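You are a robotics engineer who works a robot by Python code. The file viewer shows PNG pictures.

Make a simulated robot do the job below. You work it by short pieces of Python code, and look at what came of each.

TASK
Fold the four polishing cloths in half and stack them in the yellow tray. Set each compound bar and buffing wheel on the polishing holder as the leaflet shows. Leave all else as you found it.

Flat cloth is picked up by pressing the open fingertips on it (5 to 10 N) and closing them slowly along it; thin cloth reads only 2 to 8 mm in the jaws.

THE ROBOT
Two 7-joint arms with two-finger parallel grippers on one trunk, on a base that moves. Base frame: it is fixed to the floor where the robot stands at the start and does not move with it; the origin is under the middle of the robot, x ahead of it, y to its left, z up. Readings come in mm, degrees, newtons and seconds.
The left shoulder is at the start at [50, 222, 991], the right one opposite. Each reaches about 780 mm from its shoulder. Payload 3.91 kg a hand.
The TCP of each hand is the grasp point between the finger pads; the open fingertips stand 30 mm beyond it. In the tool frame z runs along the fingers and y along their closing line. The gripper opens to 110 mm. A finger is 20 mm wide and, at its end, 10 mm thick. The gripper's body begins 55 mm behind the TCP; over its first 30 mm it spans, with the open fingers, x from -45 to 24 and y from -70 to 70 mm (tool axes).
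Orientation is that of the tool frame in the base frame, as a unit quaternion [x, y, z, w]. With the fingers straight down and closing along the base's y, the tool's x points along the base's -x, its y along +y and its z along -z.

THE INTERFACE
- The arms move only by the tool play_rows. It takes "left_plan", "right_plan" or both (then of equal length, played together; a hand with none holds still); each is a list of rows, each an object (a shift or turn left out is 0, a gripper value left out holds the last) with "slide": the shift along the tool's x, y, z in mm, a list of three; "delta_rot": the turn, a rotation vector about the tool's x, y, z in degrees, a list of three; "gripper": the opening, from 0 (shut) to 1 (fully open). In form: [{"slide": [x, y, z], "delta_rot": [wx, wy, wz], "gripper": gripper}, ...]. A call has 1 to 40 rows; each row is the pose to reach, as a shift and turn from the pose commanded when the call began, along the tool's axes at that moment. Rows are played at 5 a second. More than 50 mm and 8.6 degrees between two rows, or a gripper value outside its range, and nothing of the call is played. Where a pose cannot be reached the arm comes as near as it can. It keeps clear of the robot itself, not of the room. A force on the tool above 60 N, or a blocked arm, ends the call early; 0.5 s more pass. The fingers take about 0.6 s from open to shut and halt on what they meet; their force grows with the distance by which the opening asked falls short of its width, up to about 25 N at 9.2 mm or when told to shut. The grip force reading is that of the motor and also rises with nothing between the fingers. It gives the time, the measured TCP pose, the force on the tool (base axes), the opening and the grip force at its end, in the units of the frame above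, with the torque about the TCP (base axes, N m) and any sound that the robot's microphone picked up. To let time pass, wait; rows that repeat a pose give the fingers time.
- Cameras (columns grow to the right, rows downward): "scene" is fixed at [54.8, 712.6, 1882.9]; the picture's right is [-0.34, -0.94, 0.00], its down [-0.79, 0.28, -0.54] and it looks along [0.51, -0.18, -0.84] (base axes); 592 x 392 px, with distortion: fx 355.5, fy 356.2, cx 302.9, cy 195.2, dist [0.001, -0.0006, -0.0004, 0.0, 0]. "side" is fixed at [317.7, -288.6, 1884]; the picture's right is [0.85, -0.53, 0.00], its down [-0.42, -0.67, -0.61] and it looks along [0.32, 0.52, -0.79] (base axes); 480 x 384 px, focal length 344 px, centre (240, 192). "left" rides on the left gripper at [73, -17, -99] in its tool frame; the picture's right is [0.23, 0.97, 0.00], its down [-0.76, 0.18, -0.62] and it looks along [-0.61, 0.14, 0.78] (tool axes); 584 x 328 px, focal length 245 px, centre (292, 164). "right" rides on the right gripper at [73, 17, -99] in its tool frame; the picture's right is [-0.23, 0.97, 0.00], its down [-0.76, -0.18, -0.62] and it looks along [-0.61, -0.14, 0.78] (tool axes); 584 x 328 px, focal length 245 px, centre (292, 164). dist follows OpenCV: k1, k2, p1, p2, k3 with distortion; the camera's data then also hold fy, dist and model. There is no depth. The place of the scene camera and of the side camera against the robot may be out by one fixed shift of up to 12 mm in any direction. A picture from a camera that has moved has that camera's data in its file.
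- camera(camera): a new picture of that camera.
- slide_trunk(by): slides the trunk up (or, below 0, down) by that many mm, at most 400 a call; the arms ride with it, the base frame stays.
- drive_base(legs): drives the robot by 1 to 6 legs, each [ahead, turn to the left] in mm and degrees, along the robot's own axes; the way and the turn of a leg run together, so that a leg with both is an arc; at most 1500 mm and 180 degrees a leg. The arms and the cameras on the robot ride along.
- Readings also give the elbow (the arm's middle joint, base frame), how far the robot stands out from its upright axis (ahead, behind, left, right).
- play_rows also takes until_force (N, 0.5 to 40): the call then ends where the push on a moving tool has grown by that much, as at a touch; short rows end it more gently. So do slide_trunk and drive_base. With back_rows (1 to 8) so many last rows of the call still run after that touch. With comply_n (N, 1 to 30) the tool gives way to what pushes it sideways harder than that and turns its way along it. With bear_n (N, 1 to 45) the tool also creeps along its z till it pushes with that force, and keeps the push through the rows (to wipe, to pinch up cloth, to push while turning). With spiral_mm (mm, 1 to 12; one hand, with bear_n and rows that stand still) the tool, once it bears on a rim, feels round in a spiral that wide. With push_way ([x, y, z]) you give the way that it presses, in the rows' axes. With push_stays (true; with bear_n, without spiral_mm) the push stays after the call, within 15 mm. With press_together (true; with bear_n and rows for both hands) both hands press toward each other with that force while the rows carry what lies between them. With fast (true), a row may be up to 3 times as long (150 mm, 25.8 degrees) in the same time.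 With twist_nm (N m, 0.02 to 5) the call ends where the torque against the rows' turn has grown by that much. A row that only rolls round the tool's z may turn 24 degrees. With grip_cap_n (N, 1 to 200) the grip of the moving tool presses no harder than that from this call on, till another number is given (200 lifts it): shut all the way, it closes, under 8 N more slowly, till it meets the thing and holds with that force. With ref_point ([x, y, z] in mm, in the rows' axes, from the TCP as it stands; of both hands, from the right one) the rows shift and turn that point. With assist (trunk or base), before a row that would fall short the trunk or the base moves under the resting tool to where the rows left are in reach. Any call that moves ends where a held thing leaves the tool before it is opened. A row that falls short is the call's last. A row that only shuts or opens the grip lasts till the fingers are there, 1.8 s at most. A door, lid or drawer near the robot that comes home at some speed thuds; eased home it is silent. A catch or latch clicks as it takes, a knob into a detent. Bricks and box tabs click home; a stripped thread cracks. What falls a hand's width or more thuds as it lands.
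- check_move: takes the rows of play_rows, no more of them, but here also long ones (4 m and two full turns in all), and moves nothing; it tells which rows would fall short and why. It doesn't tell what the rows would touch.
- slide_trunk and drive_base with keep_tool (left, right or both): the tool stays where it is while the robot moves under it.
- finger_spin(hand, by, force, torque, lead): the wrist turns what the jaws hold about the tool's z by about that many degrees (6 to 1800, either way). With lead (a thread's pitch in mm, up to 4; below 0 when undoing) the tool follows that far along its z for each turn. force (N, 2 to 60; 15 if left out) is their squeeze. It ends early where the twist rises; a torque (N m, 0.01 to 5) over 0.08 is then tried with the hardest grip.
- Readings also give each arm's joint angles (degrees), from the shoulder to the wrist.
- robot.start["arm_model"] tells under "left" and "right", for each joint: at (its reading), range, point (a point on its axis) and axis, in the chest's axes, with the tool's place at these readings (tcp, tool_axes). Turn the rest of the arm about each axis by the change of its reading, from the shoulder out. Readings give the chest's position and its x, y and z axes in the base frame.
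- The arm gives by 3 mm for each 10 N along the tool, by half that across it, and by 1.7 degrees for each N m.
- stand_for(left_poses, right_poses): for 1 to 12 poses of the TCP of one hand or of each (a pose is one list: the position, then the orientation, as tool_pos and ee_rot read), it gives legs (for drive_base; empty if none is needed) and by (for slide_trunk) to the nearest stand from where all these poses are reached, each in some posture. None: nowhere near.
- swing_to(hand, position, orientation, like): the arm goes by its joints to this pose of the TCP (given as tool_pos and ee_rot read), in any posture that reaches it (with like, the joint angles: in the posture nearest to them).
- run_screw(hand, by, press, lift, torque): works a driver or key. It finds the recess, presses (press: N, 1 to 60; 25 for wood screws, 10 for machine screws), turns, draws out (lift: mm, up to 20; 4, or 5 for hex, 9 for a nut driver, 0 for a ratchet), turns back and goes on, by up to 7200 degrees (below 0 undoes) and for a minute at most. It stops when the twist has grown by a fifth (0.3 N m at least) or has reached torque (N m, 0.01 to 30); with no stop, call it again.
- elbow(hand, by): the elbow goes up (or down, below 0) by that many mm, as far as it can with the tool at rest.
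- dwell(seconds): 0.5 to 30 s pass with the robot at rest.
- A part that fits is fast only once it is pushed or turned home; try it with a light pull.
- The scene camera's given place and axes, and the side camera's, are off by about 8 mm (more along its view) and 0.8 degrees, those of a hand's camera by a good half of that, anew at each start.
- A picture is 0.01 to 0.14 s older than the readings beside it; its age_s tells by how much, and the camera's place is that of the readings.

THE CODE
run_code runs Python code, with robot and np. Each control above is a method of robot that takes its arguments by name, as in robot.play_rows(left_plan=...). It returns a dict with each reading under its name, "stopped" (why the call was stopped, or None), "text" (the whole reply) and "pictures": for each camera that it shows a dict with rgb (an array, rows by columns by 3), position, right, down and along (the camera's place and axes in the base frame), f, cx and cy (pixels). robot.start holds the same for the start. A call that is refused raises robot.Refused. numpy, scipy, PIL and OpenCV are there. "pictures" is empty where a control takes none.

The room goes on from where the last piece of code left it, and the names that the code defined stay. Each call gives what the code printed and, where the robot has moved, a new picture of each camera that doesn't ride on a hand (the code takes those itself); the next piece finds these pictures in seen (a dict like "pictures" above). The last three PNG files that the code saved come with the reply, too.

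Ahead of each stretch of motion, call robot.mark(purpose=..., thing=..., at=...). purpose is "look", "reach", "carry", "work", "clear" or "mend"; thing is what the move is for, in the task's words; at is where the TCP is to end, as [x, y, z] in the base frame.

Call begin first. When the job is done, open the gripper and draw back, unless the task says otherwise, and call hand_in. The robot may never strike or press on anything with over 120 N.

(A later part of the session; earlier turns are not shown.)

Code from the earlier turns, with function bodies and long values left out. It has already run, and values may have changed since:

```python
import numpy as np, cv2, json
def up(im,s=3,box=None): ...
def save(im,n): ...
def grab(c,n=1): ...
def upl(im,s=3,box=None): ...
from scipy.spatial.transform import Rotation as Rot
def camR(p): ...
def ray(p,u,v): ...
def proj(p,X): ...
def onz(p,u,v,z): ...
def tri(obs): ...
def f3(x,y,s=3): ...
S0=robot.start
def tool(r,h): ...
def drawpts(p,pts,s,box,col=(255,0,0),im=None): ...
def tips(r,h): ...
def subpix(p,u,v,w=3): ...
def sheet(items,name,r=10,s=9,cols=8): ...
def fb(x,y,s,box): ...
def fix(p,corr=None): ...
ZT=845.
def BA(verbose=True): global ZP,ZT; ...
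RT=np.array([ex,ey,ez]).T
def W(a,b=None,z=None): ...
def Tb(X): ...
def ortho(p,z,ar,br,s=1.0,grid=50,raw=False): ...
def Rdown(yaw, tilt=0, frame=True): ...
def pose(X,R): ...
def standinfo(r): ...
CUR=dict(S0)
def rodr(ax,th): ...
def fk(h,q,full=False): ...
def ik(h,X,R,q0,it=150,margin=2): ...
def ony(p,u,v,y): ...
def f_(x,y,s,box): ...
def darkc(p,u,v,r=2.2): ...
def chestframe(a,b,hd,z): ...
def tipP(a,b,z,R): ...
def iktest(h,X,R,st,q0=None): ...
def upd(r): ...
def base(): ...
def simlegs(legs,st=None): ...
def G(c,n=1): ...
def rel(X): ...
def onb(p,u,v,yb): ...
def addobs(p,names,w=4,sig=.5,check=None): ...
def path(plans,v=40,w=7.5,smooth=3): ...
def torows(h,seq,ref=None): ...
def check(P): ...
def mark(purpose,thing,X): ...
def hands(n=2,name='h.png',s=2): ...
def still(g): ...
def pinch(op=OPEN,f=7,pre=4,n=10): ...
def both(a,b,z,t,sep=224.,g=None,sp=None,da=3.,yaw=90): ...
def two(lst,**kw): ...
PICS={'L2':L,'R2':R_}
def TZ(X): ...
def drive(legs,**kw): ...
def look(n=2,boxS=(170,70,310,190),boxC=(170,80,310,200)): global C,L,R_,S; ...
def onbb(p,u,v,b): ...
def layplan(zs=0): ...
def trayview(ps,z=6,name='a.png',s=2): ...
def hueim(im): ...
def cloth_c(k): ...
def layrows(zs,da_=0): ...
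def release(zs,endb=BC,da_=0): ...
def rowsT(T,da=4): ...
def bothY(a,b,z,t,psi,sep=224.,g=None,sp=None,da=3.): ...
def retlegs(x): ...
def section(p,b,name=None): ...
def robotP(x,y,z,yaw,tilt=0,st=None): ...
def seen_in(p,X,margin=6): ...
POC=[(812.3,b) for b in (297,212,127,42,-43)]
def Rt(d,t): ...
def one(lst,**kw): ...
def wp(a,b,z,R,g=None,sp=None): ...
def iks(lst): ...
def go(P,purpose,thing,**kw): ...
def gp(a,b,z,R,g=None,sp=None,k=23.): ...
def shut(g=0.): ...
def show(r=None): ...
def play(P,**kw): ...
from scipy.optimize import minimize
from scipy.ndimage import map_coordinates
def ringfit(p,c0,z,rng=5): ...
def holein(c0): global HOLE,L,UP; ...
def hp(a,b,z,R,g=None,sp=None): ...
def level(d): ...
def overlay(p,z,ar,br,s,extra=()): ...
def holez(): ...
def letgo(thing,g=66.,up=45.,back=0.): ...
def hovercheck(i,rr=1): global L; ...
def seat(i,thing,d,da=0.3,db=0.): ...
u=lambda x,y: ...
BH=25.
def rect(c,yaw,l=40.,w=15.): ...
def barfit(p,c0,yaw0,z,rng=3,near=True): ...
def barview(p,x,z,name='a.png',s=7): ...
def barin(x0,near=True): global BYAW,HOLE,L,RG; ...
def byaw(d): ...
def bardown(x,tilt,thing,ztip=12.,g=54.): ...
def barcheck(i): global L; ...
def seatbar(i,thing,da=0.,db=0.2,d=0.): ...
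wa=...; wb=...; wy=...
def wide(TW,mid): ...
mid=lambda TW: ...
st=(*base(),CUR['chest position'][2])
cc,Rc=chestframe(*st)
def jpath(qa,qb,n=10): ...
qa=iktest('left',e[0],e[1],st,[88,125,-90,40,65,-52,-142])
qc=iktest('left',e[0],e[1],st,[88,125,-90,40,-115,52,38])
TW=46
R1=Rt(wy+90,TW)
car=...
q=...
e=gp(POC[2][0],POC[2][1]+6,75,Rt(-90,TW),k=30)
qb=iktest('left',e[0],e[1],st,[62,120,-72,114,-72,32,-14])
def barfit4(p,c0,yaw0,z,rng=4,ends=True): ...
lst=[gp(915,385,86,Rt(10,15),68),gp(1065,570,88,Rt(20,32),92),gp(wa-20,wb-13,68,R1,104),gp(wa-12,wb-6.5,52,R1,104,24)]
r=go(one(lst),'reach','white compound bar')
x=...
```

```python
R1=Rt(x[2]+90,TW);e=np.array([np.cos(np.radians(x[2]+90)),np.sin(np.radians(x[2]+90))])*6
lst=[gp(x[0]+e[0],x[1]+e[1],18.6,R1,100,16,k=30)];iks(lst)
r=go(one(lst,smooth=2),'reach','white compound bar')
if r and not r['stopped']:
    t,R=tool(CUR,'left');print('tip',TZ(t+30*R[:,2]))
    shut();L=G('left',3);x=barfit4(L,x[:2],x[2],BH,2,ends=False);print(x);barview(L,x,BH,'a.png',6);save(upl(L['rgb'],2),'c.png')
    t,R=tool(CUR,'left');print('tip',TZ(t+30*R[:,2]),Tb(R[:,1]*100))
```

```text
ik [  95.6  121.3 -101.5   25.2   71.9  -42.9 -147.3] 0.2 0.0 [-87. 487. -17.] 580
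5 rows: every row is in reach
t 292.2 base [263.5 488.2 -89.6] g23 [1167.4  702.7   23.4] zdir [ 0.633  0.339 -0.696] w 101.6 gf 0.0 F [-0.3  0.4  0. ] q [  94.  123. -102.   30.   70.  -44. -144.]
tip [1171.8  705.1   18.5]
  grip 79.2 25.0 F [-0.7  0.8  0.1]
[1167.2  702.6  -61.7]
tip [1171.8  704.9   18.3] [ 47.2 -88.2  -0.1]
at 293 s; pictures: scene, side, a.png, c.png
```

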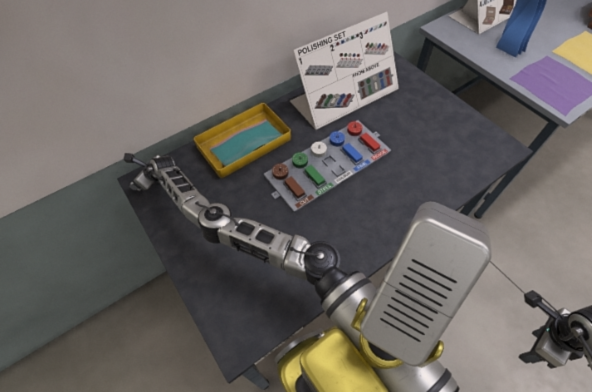

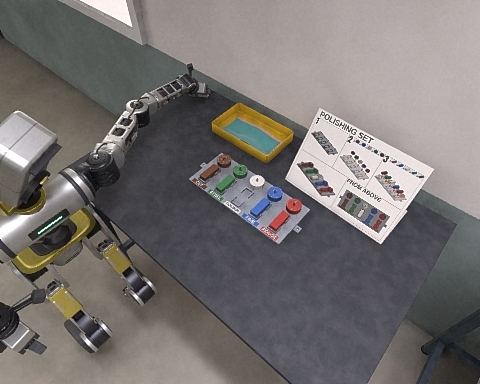

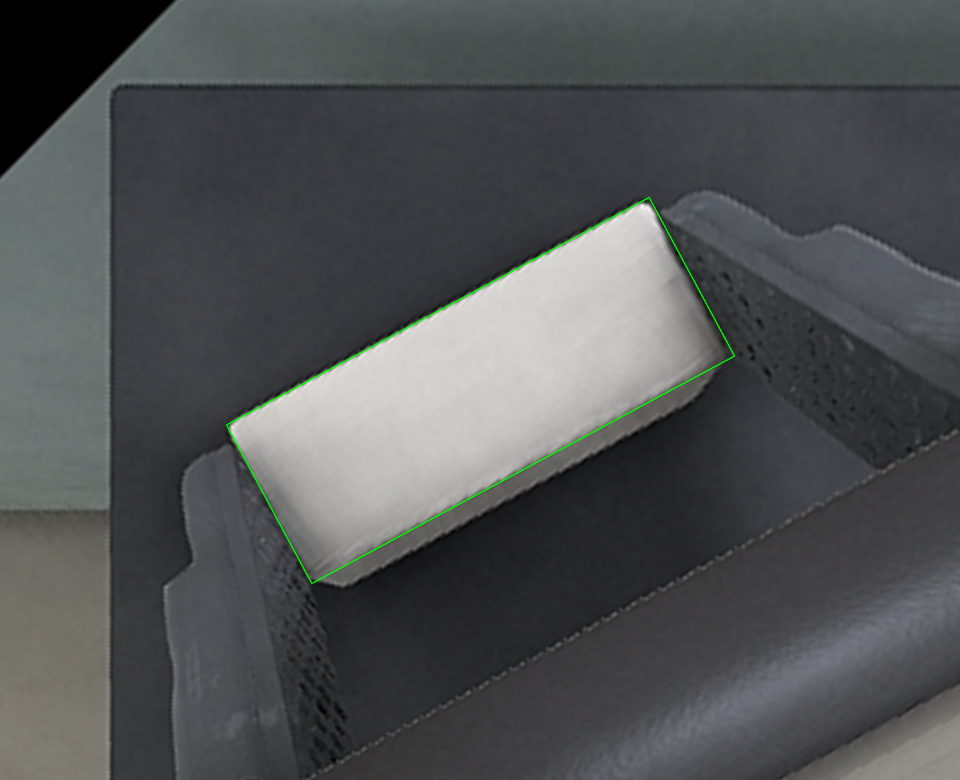

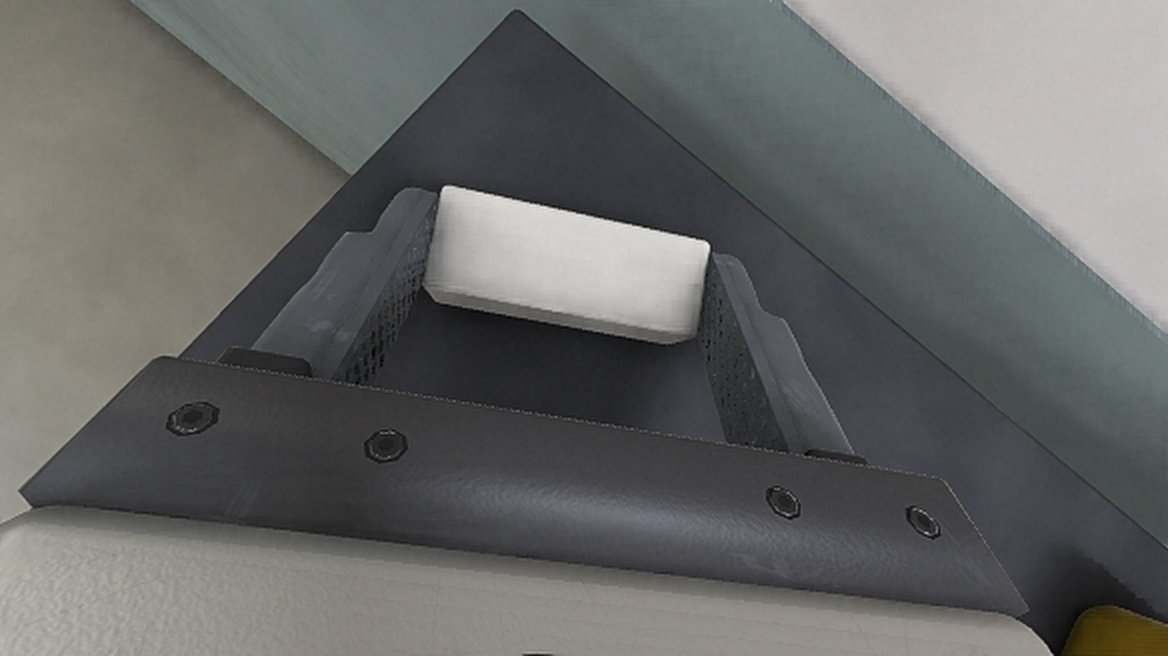

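```python
PICS['L40']=L
t,RG=tool(CUR,'left');HOLE=RG.T@(W(1167.0,702.5,ZT+BH)-t);BYAW=-61.7;print(HOLE)
D=lambda d:byaw(d-90)
lst=[hp(1156,692,66,D(28),None,26),hp(1115,560,104,D(8)),hp(1048,385,104,D(-17)),hp(995,300,102,D(-33))]
iks(lst)
r=go(one(lst),'carry','white compound bar')
if r:
    L=G('left',2);save(np.vstack([upl(PICS['L40']['rgb'],3,(170,60,420,200)),upl(L['rgb'],3,(170,60,420,200))]),'c.png')
    e=hp(POC[2][0],POC[2][1]+2,84,D(-90));qb=iktest('left',e[0],e[1],st,[62,120,-72,114,-72,32,-14]);print(*qb)
    jpath(CUR['left_joint angles'],qb[0])
```

```text
[ 1.1 -0.2 21.5]
  ik [  85.2  127.7  -95.4   40.    70.4  -47.8 -138.7] 0.1 0.0 [-116.  470.   12.] 564
  ik [  77.4  138.8  -87.4   75.2   69.2  -50.5 -133.9] 0.0 0.0 [-156.  433.   47.] 488
  ik [  76.1  136.9  -83.1   97.3   68.3  -49.5 -134.1] 0.0 0.0 [-147.  440.   51.] 417
  ik [  76.3  133.9  -81.3  105.6   70.8  -47.4 -139.5] 0.0 0.0 [-136.  450.   49.] 386
16 rows: every row is in reach
t 296.8 base [263.5 488.2 -89.6] g23 [994.7 299.7 101. ] zdir [ 0.603 -0.392 -0.694] w 79.2 gf 25.5 F [-1.3 -2.2 -0.3] q [  78.  133.  -81.  106.   70.  -49. -139.]
[ 63.1 120.7 -73.1 111.5 -68.6  33.7 -15.4] 0.0 0.0 [-68. 488.  67.] 362
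0.0 tip [995. 292.  96.] z [ 0.6 -0.4 -0.7] y [-0.6 -0.8 -0. ] wrist [863. 379. 249.] elbow [715. 627. 258.] off 0
0.1 tip [1015.  265.  133.] z [ 0.7 -0.5 -0.5] y [-0.6 -0.8  0. ] wrist [859. 368. 249.] elbow [719. 620. 261.] off 44
0.2 tip [1017.  232.  171.] z [ 0.7 -0.6 -0.3] y [-0.6 -0.8  0. ] wrist [855. 358. 248.] elbow [723. 614. 265.] off 85
0.3 tip [1002.  195.  202.] z [ 0.7 -0.7 -0.2] y [-0.7 -0.7  0.1] wrist [850. 347. 248.] elbow [727. 608. 268.] off 117
0.4 tip [973. 160. 221.] z [ 0.6 -0.8 -0.1] y [-0.8 -0.6  0.1] wrist [845. 337. 246.] elbow [731. 601. 271.] off 136
0.5 tip [935. 130. 225.] z [ 0.4 -0.9 -0.1] y [-0.9 -0.4  0. ] wrist [840. 327. 244.] elbow [734. 594. 273.] off 140
0.6 tip [893. 108. 213.] z [ 0.3 -1.  -0.1] y [-1.  -0.3  0. ] wrist [835. 318. 242.] elbow [738. 588. 275.] off 129
0.7 tip [855.  96. 188.] z [ 0.1 -1.  -0.2] y [-1.  -0.1  0. ] wrist [830. 308. 240.] elbow [741. 581. 277.] off 105
0.8 tip [827.  96. 153.] z [ 0.  -0.9 -0.4] y [-1. -0.  0.] wrist [824. 299. 237.] elbow [745. 574. 279.] off 72
0.9 tip [812. 106. 114.] z [-0.  -0.8 -0.5] y [-1.  0.  0.] wrist [818. 291. 233.] elbow [748. 567. 280.] off 35
1.0 tip [812. 124.  77.] z [-0.  -0.7 -0.7] y [-1.  0. -0.] wrist [812. 282. 230.] elbow [751. 560. 281.] off 0
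at 297 s; pictures: scene, side, c.png
```

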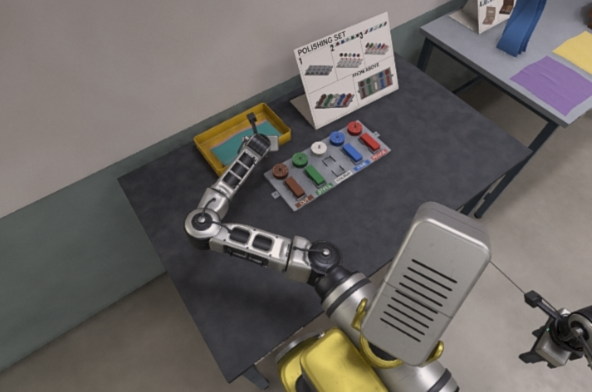

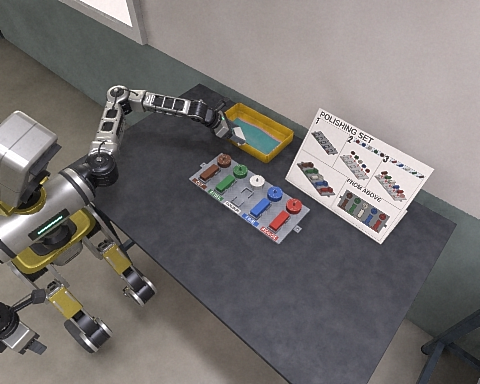

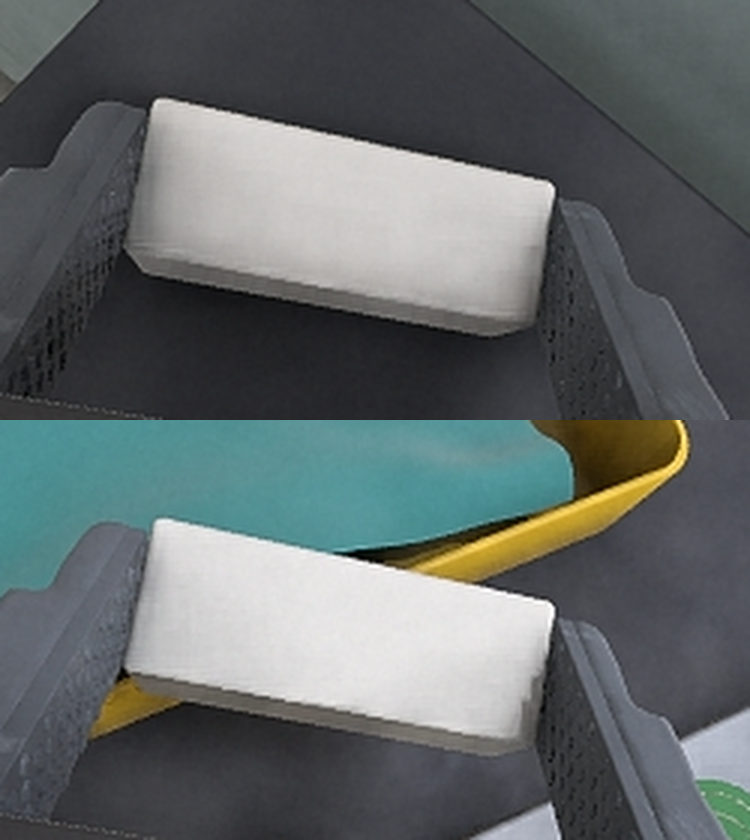

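```python
e=hp(POC[2][0],POC[2][1]+2,90,D(-90));qb=iktest('left',e[0],e[1],st,[63,120,-73,112,-69,34,-15])
mark('carry','white compound bar',e[0])
try:
    r=upd(robot.swing_to(hand='left',position=[float(v) for v in e[0]],orientation=[float(v) for v in Rot.from_matrix(e[1]).as_quat()],like=[float(v) for v in qb[0]]));show(r)
    print([l for l in r['text'].split('\n') if l.split(':')[0] not in S0],CUR['left_elbow'])
    X,yw=barcheck(2);print(barfit4(L,X[:2],yw,X[2],2,ends=False))
    save(np.vstack([upl(PICS['L40']['rgb'],3,(170,60,420,200)),upl(L['rgb'],3,(170,60,420,200))]),'c.png')
    check(one([hp(*POC[2],52,D(-90)),hp(*POC[2],36,D(-90))]))
except robot.Refused as ex: print('refused',ex)
```

```text
refused it found no way there; nothing moved
at 297 s; pictures: scene, side
```

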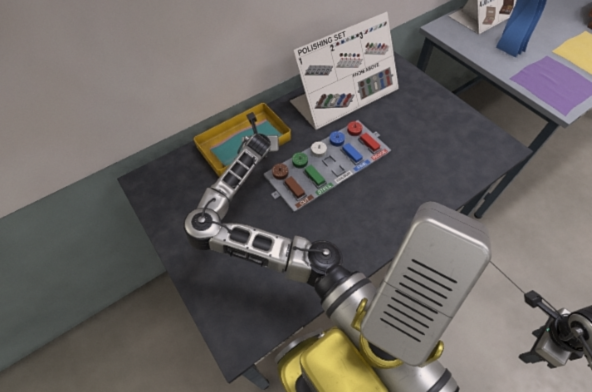

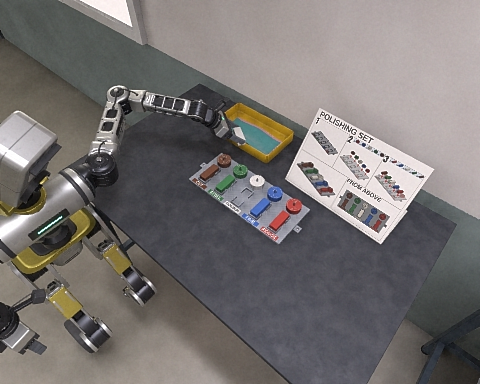

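```python
def tryswing(e,like):
    mark('carry','white compound bar',e[0])
    try:
        kw={} if like is None else dict(like=[float(v) for v in like])
        r=upd(robot.swing_to(hand='left',position=[float(v) for v in e[0]],orientation=[float(v) for v in Rot.from_matrix(e[1]).as_quat()],**kw));show(r)
        print([l for l in r['text'].split('\n') if l.split(':')[0] not in S0],CUR['left_elbow']);return r
    except robot.Refused as ex: print('refused',ex)
r=None
for z in (115,145):
    e=hp(POC[2][0],POC[2][1]+2,z,D(-90));qb=iktest('left',e[0],e[1],st,[63,120,-73,112,-69,34,-15]);print(z,*qb)
    r=tryswing(e,qb[0])
    if r: break
if r:
    X,yw=barcheck(2)
    save(np.vstack([upl(PICS['L40']['rgb'],3,(170,60,420,200)),upl(L['rgb'],3,(170,60,420,200))]),'c.png')
    check(one([hp(*POC[2],52,D(-90)),hp(*POC[2],36,D(-90))]))
```

```text
115 [ 63.7 121.4 -67.7 110.9 -67.5  39.4 -14.2] 0.0 0.0 [-72. 486.  69.] 365
refused it found no way there; nothing moved
145 [ 63.9 121.6 -62.2 109.7 -66.4  44.7 -13. ] 0.1 0.0 [-72. 485.  70.] 370
refused it found no way there; nothing moved
at 297 s; pictures: scene, side
```

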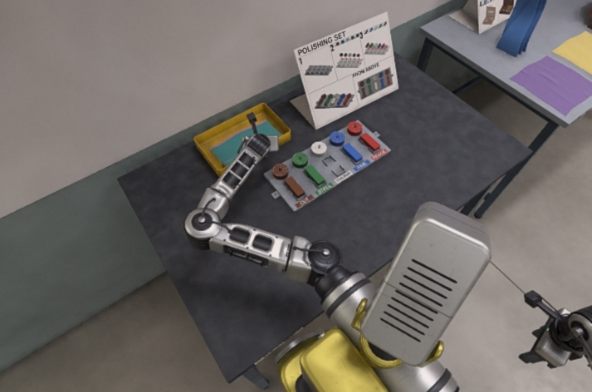

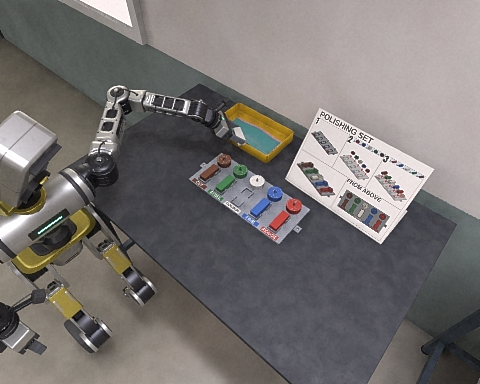

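```python
def jrows(qa,qb,n,eA,eB):
    out=[]
    def F(q):
        p,R,_,_=fk('left',np.array(q,float),True);return cc+Rc@p,Rc@R
    Xa,Ra=F(qa);Xb,Rb=F(qb);dA=Rot.from_matrix(eA[1]@Ra.T).as_rotvec();dB=Rot.from_matrix(eB[1]@Rb.T).as_rotvec()
    for k in range(1,n+1):
        u_=k/n;s=.5*u_+.5*(3*u_**2-2*u_**3);X,R=F(np.array(qa)*(1-s)+np.array(qb)*s)
        out.append((X+(eA[0]-Xa)*(1-s)+(eB[0]-Xb)*s,Rot.from_rotvec(dA*(1-s)+dB*s).as_matrix()@R,0.))
    return out
e=hp(POC[2][0],POC[2][1]+1,70,D(-90));qb=iktest('left',e[0],e[1],st,[66,120,-76,112,-70,33,-15]);print(*qb)
rows=jrows(CUR['left_joint angles'],qb[0],20,tool(CUR,'left'),e)
rows2=rows+[hp(*POC[2],z,D(-90),0.) for z in (60,52,44,36)]
check({'left':rows2})
iks(rows2)
print('straight way');l2=one([hp(880,185,95,D(-68)),hp(*POC[2],70,D(-90)),hp(*POC[2],36,D(-90))]);check(l2)
```

```text
[ 65.3 119.7 -76.6 111.5 -70.9  32.5 -14.9] 0.1 0.0 [-67. 490.  59.] 363
24 rows: every row is in reach
  ik [  78.6  133.2  -81.3  105.8   66.2  -47.2 -137. ] 0.0 0.0 [-135.  453.   40.] 385
  ik [  79.9  132.6  -81.5  106.    61.   -45.3 -133.5] 0.0 0.0 [-133.  455.   36.] 384
  ik [  81.8  131.7  -81.9  106.3   55.3  -43.2 -130. ] 0.0 0.0 [-131.  457.   29.] 383
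  ik [  84.3  130.8  -82.6  106.6   49.6  -40.7 -127. ] 0.0 0.0 [-128.  460.   20.] 382
  ik [  87.3  129.8  -83.5  106.9   44.4  -37.7 -124.7] 0.0 0.0 [-125.  464.   11.] 381
  ik [  90.2  128.8  -84.5  107.3   40.4  -33.9 -123.5] 0.0 0.0 [-121.  467.    1.] 379
  ik [  92.5  127.8  -85.5  107.6   38.   -29.4 -123.4] 0.0 0.0 [-117.  469.   -6.] 378
  ik [  93.5  127.   -86.2  108.    37.8  -24.2 -124.3] 0.0 0.0 [-113.  472.   -8.] 377
  ik [  92.   126.1  -86.1  108.4   39.8  -18.4 -126.2] 0.0 0.0 [-109.  474.   -4.] 375
  ik [  87.1  125.5  -84.7  108.7   43.8  -11.9 -128.6] 0.0 0.0 [-106.  476.   10.] 374
  ik [  78.1  125.2  -81.5  109.1   48.7   -4.7 -130.5] 0.1 0.0 [-101.  477.   35.] 372
  ik [  65.8  125.6  -76.9  109.5   52.1    2.9 -130.1] 0.2 0.0 [-92. 476.  69.] 371
  ik [  53.6  126.6  -72.3  109.8   52.2    9.6 -126.9] 0.2 0.0 [-77. 473. 101.] 369
  ik [  43.3  127.9  -68.6  110.1   50.5   14.3 -122.9] 0.0 0.0 [-60. 469. 127.] 368
  ik [  34.8  129.2  -65.5  110.4   48.3   17.4 -119.1] 0.0 0.0 [-43. 464. 148.] 367
  ik [  27.6  130.6  -63.1  110.7   46.2   19.2 -115.9] 0.0 0.0 [-25. 460. 164.] 366
  ik [  21.4  132.   -61.1  111.    44.6   20.  -113.2] 0.0 0.0 [ -9. 455. 177.] 365
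  ik [  16.2  133.4  -59.5  111.2   43.4   20.  -111. ] 0.0 0.0 [  6. 450. 187.] 364
  ik [  11.9  134.6  -58.3  111.4   42.7   19.6 -109.2] 0.0 0.0 [ 20. 446. 195.] 363
  ik [   8.7  135.7  -57.5  111.6   42.2   19.  -107.9] 0.1 0.0 [ 30. 442. 201.] 362
  ik [   9.2  133.7  -57.7  111.4   42.2   17.5 -109.1] 0.0 0.0 [ 30. 449. 193.] 363
  ik [   9.8  132.1  -58.1  111.3   42.1   16.4 -110.2] 0.0 0.0 [ 29. 455. 186.] 363
  ik [  10.6  130.5  -58.6  111.2   42.    15.3 -111.3] 0.0 0.0 [ 27. 460. 179.] 364
  ik [  11.3  128.9  -59.1  111.    41.9   14.3 -112.4] 0.0 0.0 [ 26. 465. 172.] 365
straight way
12 rows: every row is in reach
at 297 s; pictures: scene, side
```

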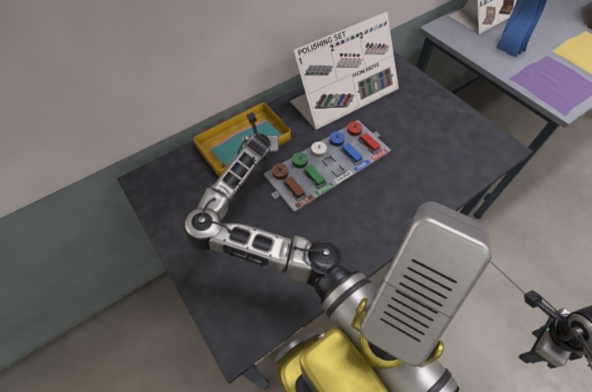

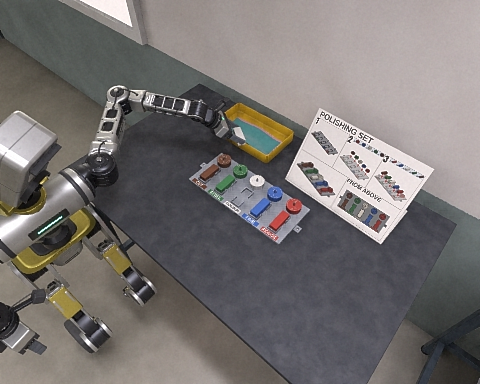

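```python
from scipy.optimize import least_squares
def sweep(e):
    Xc=Rc.T@(e[0]-cc);Rr=Rc.T@e[1];q=np.array([65,120,-76,111,-70,32,-15.])
    for seq in ([65,80,95,110,125,140,155,168],[50,35,20,5,-10]):
        qq=q.copy()
        for q1 in seq:
            def f(y):
                p,R,_,_=fk('left',np.r_[q1,y],True);return np.r_[p-Xc,200*Rot.from_matrix(R@Rr.T).as_rotvec()]
            s=least_squares(f,qq[1:]);qq=np.r_[q1,s.x];pts=fk('left',qq,True)[2]
            o=qq.copy();w=lambda v:(v+180)%360-180
            if o[5]>0: o[4]=w(o[4]+180);o[5]*=-1;o[6]=w(o[6]+180)
            print(q1,o.round(),'elbow z',TZ(cc+Rc@pts[3])[2].round(),'err',round(s.cost,2))
sweep(hp(*POC[2],36,D(-90)))
iks(l2['left'])
```

```text
65 [ 65. 118. -82. 111. 107. -27. 164.] elbow z 268.0 err 0.0
80 [ 80. 117. -91. 111. 100. -34. 168.] elbow z 235.0 err 0.0
95 [ 95. 118. -99. 111.  94. -41. 169.] elbow z 200.0 err 0.0
110 [ 110.  120. -107.  111.   89.  -48.  169.] elbow z 164.0 err 0.0
125 [ 125.  123. -114.  111.   84.  -57.  169.] elbow z 124.0 err 0.0
140 [ 140.  127. -119.  111.   78.  -67.  167.] elbow z 82.0 err 0.0
155 [ 155.  133. -123.  111.   71.  -78.  164.] elbow z 38.0 err 0.0
168 [ 168.  139. -124.  111.   64.  -88.  159.] elbow z 3.0 err 0.0
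50 [ 50. 119. -75. 111. 119. -20. 157.] elbow z 301.0 err 0.0
35 [ 35. 122. -67. 111. 143. -13. 137.] elbow z 335.0 err 0.0
20 [  20.  126.  -62.  111. -167.  -11.   93.] elbow z 368.0 err 0.0
5 [   5.  131.  -58.  111. -124.  -18.   56.] elbow z 399.0 err 0.0
-10 [ -10.  138.  -56.  111. -103.  -30.   43.] elbow z 421.0 err 0.0
  ik [  77.9  133.7  -81.3  106.2   70.9  -48.5 -141. ] 0.0 0.0 [-137.  451.   43.] 384
  ik [  78.2  133.6  -81.3  107.5   72.4  -47.6 -143.5] 0.0 0.0 [-136.  451.   42.] 379
  ik [  78.6  133.1  -81.3  109.4   74.8  -46.3 -147.8] 0.0 0.0 [-135.  453.   41.] 371
  ik [  79.   132.   -81.2  111.1   78.1  -44.9 -153.4] 0.0 0.0 [-131.  457.   38.] 364
  ik [  79.5  130.4  -81.2  112.4   81.7  -43.9 -159.2] 0.0 0.0 [-124.  462.   36.] 359
  ik [  80.1  128.3  -81.5  113.1   85.4  -43.  -165.4] 0.0 0.0 [-116.  468.   32.] 356
  ik [  74.4  126.5  -79.7  113.8   90.   -38.4 -170. ] 1.1 0.7 [-104.  473.   47.] 353
  ik [  68.2  124.3  -77.4  115.6   90.   -33.7 -170. ] 4.9 3.1 [-89. 479.  61.] 346
  ik [  53.4  123.2  -71.5  116.7   91.8  -23.7 -170. ] 9.5 4.7 [-64. 482.  93.] 341
  ik [  53.2  120.6  -73.4  116.9   88.1  -21.5 -170. ] 11.1 5.5 [-55. 488.  85.] 340
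  ik [  47.   120.   -72.   116.6   87.9  -16.3 -170. ] 11.3 5.5 [-43. 490.  95.] 342
  ik [  45.1  119.7  -72.1  116.2   87.8  -14.2 -170. ] 10.8 5.2 [-38. 490.  97.] 343
at 297 s; pictures: none, as the robot has not moved
```

```python
P=one([hp(880,185,98,D(-68)),hp(POC[2][0]+3,POC[2][1]+3,78,D(-88)),hp(*POC[2],66,D(-90),None,20)])
r=go(P,'carry','white compound bar')
if r:
    print(CUR['left_elbow']);X,yw=barcheck(2);print(barfit4(L,X[:2],yw,X[2],2,ends=False))
    save(np.vstack([upl(PICS['L40']['rgb'],3,(170,60,420,200)),upl(L['rgb'],3,(170,60,420,200))]),'c.png')
    check({'left':[hp(*POC[2],z,D(-90),0.) for z in (58,50,42,35)]})
```

```text
11 rows: every row is in reach
t 302.6 base [263.5 488.2 -89.6] g23 [812.4 127.5  64.3] zdir [-0.004 -0.721 -0.693] w 79.2 gf 25.1 F [ 0.6 -0.8 -1.2] q [ 20. 130. -58. 112.   3.  14. -74.]
[551.0, 689.0, 1232.0]
  bar by arm [812.6 127.8  66.2] yaw 179.82 up [ 0.001 -0.001  1.   ]
[814.3 127.2 179.8]
4 rows: every row is in reach
at 303 s; pictures: scene, side, a.png, c.png
```

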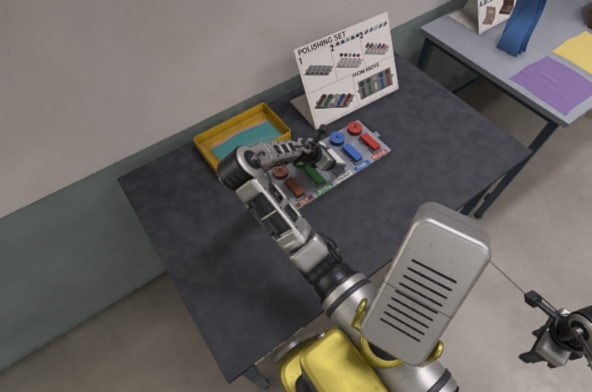

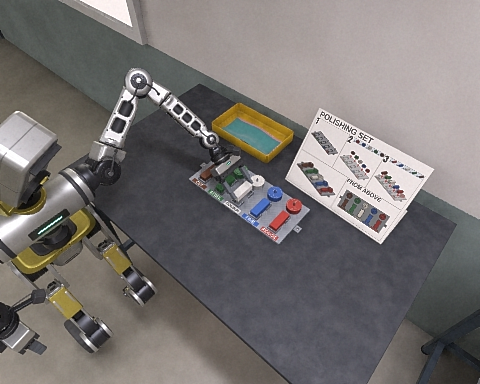

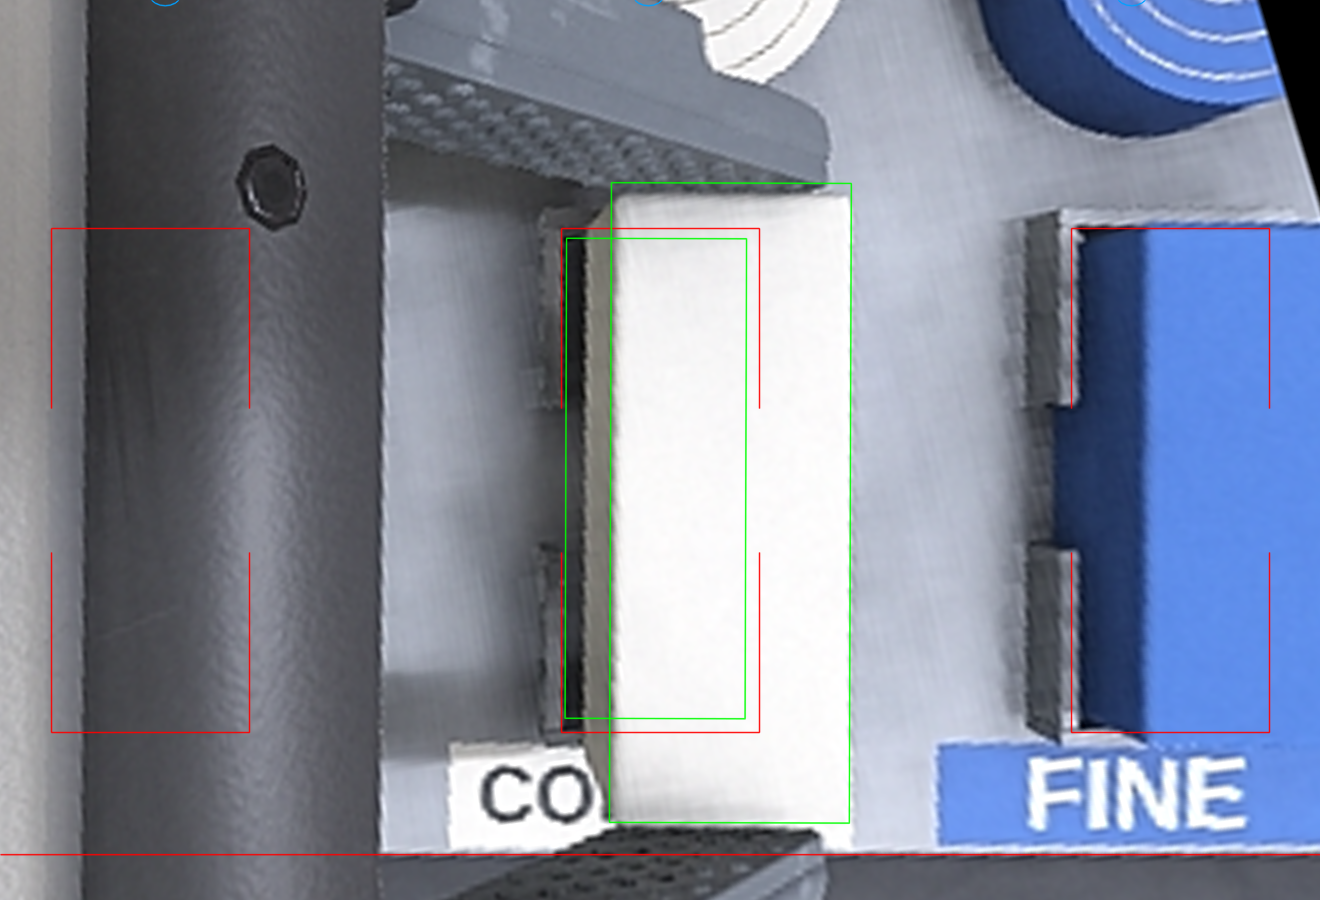

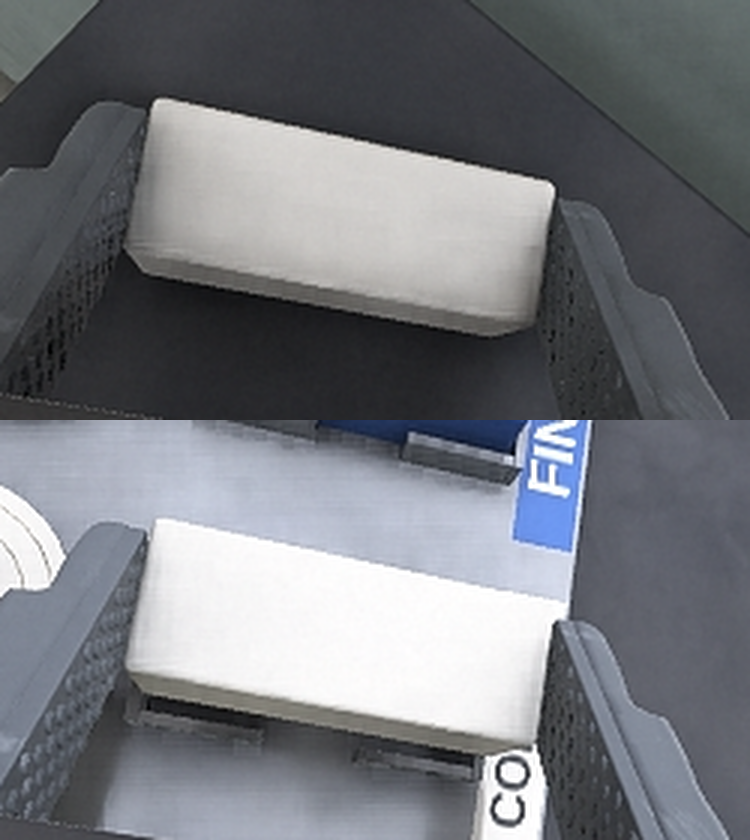

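```python
R=D(-90);pa,pb=POC[2]
P={'left':[(*hp(pa+0.5,pb+0.1,z,R)[:2],0.) for z in (63,58,53,48.5,45,41.5,38,35.5,34)]}
mark('carry','white compound bar',hp(pa,pb,36.5,R)[0]);r=play(P,until_force=6);print('bar top',holez())
X,yw=barcheck(2);save(upl(L['rgb'],2),'c.png')
```

```text
t 304.6 base [263.6 488.3 -89.6] g23 [812.2 126.4  36. ] zdir [ 0.004 -0.727 -0.687] w 79.2 gf 25.0 F [0.2 1.  3. ] q [ 22. 125. -62. 112.   1.  10. -76.]
bar top [812.4 126.7  37.8]
  bar by arm [812.4 126.7  37.8] yaw -179.64 up [-0.001  0.007  1.   ]
at 305 s; pictures: scene, side, a.png, c.png
```

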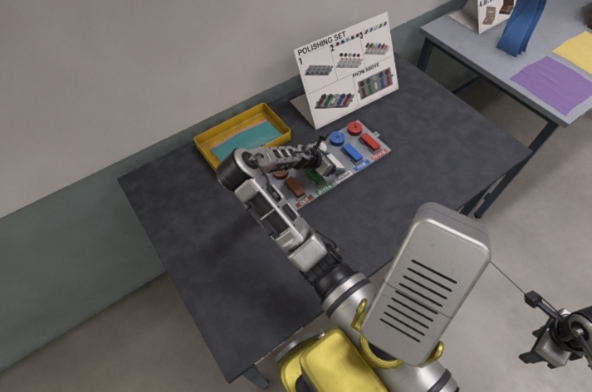

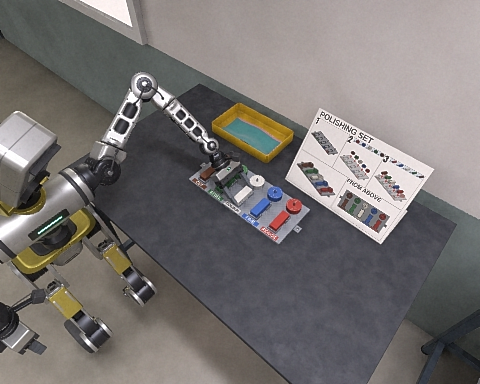

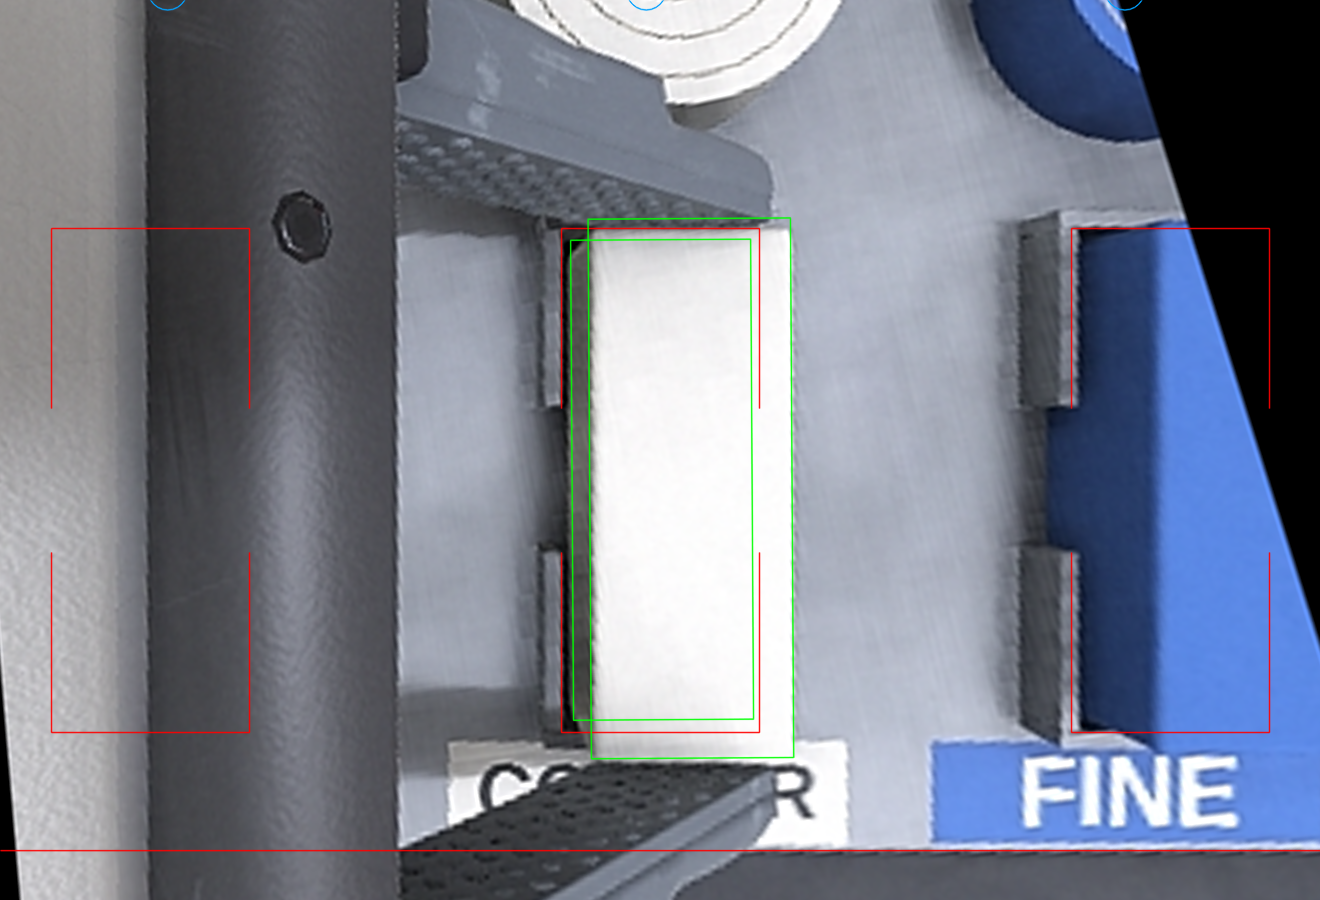

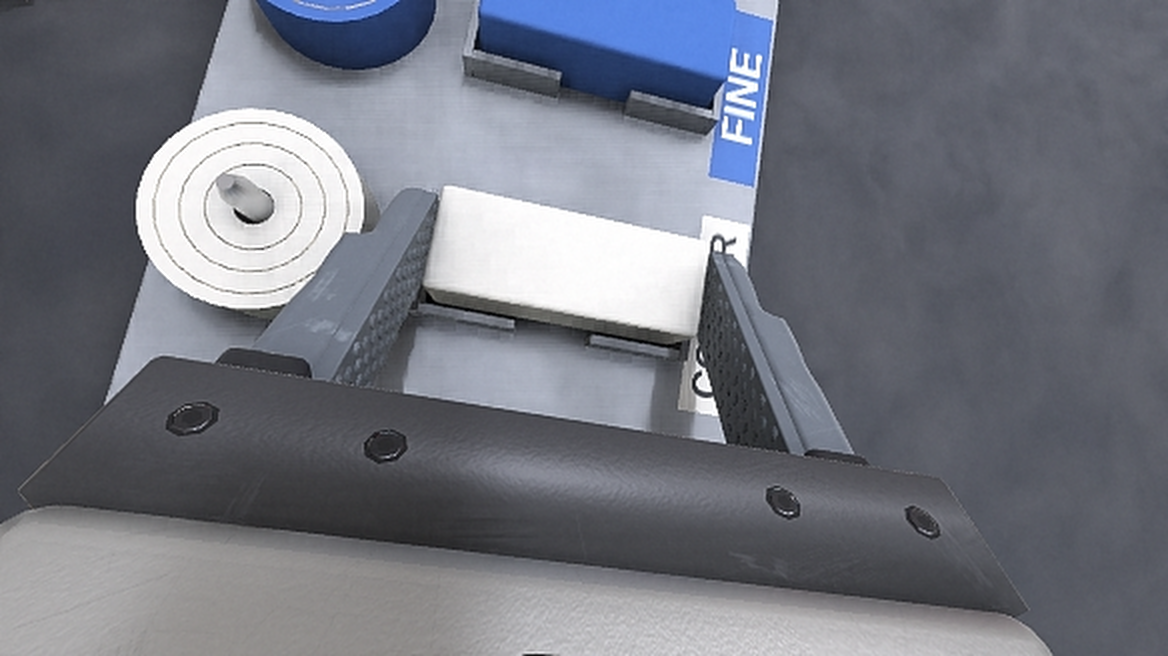

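```python
t,R=tool(CUR,'left');v=lambda a,b,z:W(a,b,z)-W(0,0,0)
rows=[(t+v(0,0,1),R,85),(t+v(0,0,2.5),R,86),(t+v(0,0,4),R,86),(t+v(0,1,14),R,86),(t+v(-1,4,34),R,87),(t+v(-6,14,62),R,92),(t+v(-20,32,92),R,102),(t+v(-42,54,118),R,110),(t+v(-64,74,136),R,110),(t+v(-80,88,146),R,110),(t+v(-86,93,150),R,110)]
r=go({'left':rows},'clear','white compound bar')
L=G('left',3);S=G('side',6);C=G('scene',6)
save(upl(L['rgb'],2),'c.png')
save(np.hstack([ortho(p,ZT+30,(700,1250),(-130,520),1.2,grid=0) for p in (S,C)]),'b.png')
```

```text
11 rows: every row is in reach
t 308.1 base [263.5 488.2 -89.6] g23 [726.3 219.7 182.5] zdir [ 0.001 -0.726 -0.688] w 109.6 gf 0.1 F [-0.8 -0.2  0. ] q [ 64. 147. -57. 133. -53.  43. -13.]
at 308 s; pictures: scene, side, c.png, b.png
```

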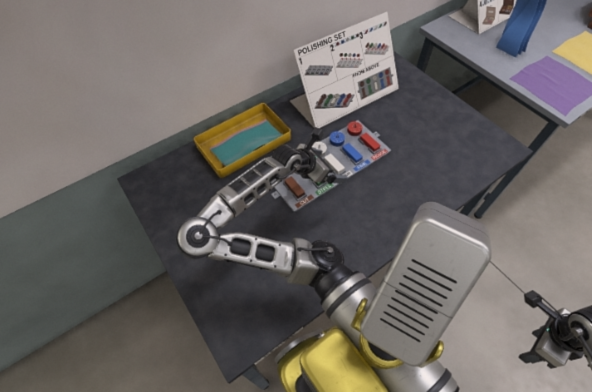

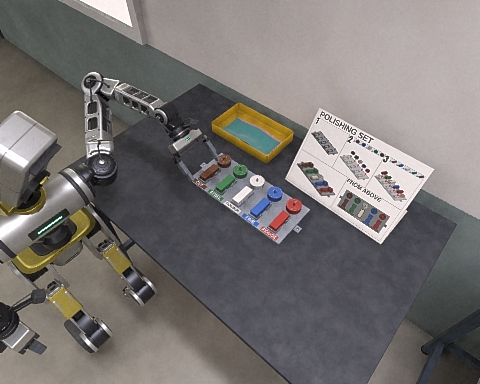

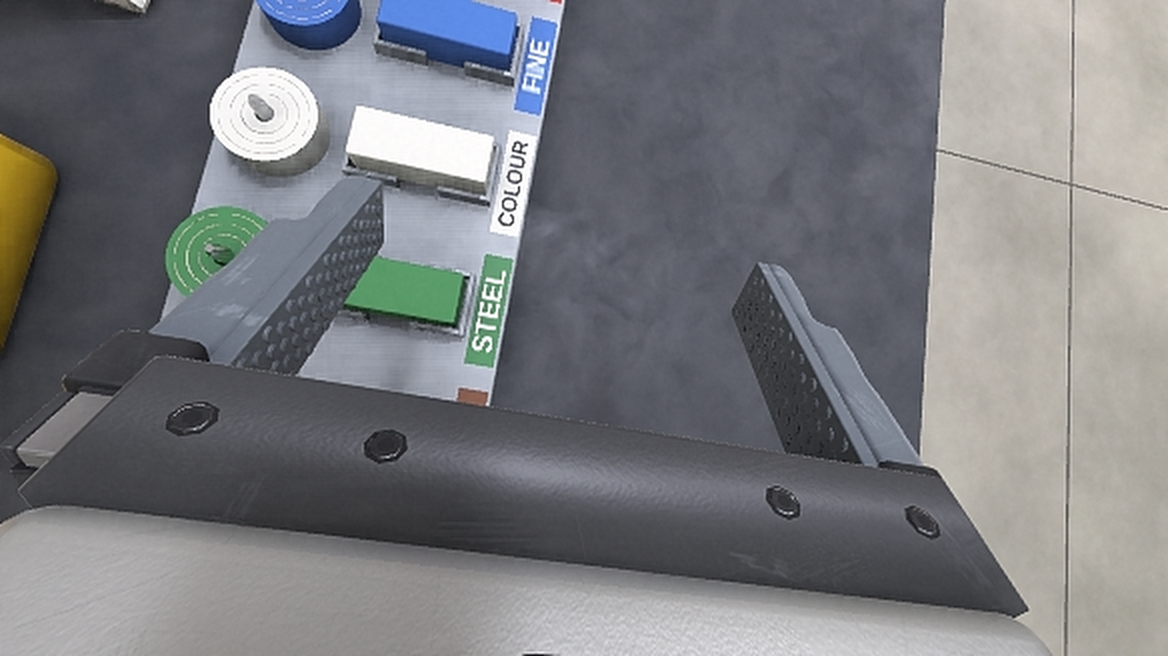

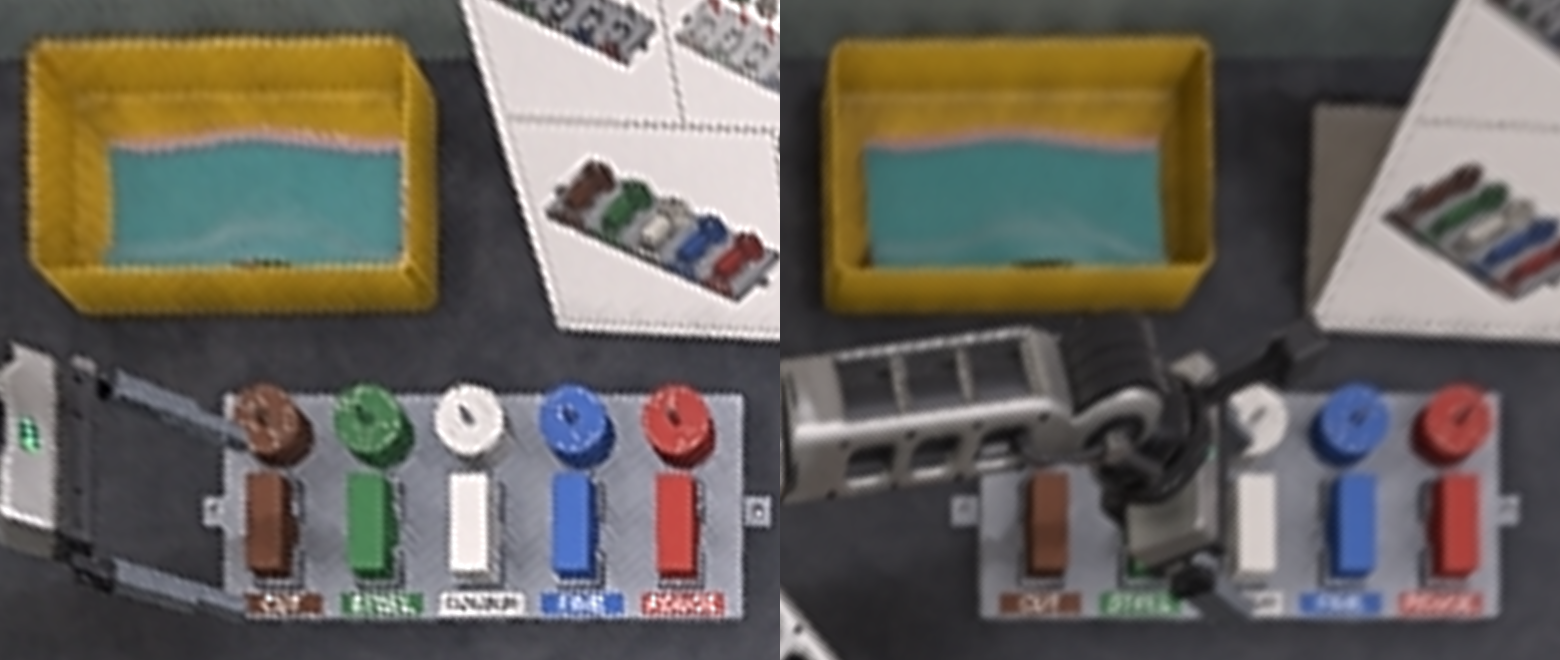

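```python
save(overlay(L,36.5,(740,950),(0,260),4.5,[(rect(POC[i],0),36.5) for i in (1,2,3)]),'a.png')
s0=robot.start['pictures']
save(np.vstack([np.hstack([s0['scene']['rgb'],C['rgb']]),np.hstack([np.pad(s0['side']['rgb'],((0,0),(56,56),(0,0))),np.pad(S['rgb'],((0,0),(56,56),(0,0)))])]),'b.png')
save(np.hstack([upl(C['rgb'],6,(285,5,405,135)),upl(S['rgb'],6,(280,110,440,240))]),'c.png')
print(CUR['left_width'],CUR['right_width'],CUR['left_wrist_force'],CUR['right_wrist_force'])
```

```text
109.6 59.4 [-0.7, -0.4, 0.0] [0.9, -0.5, 1.2]
at 308 s; pictures: a.png, b.png, c.png
```

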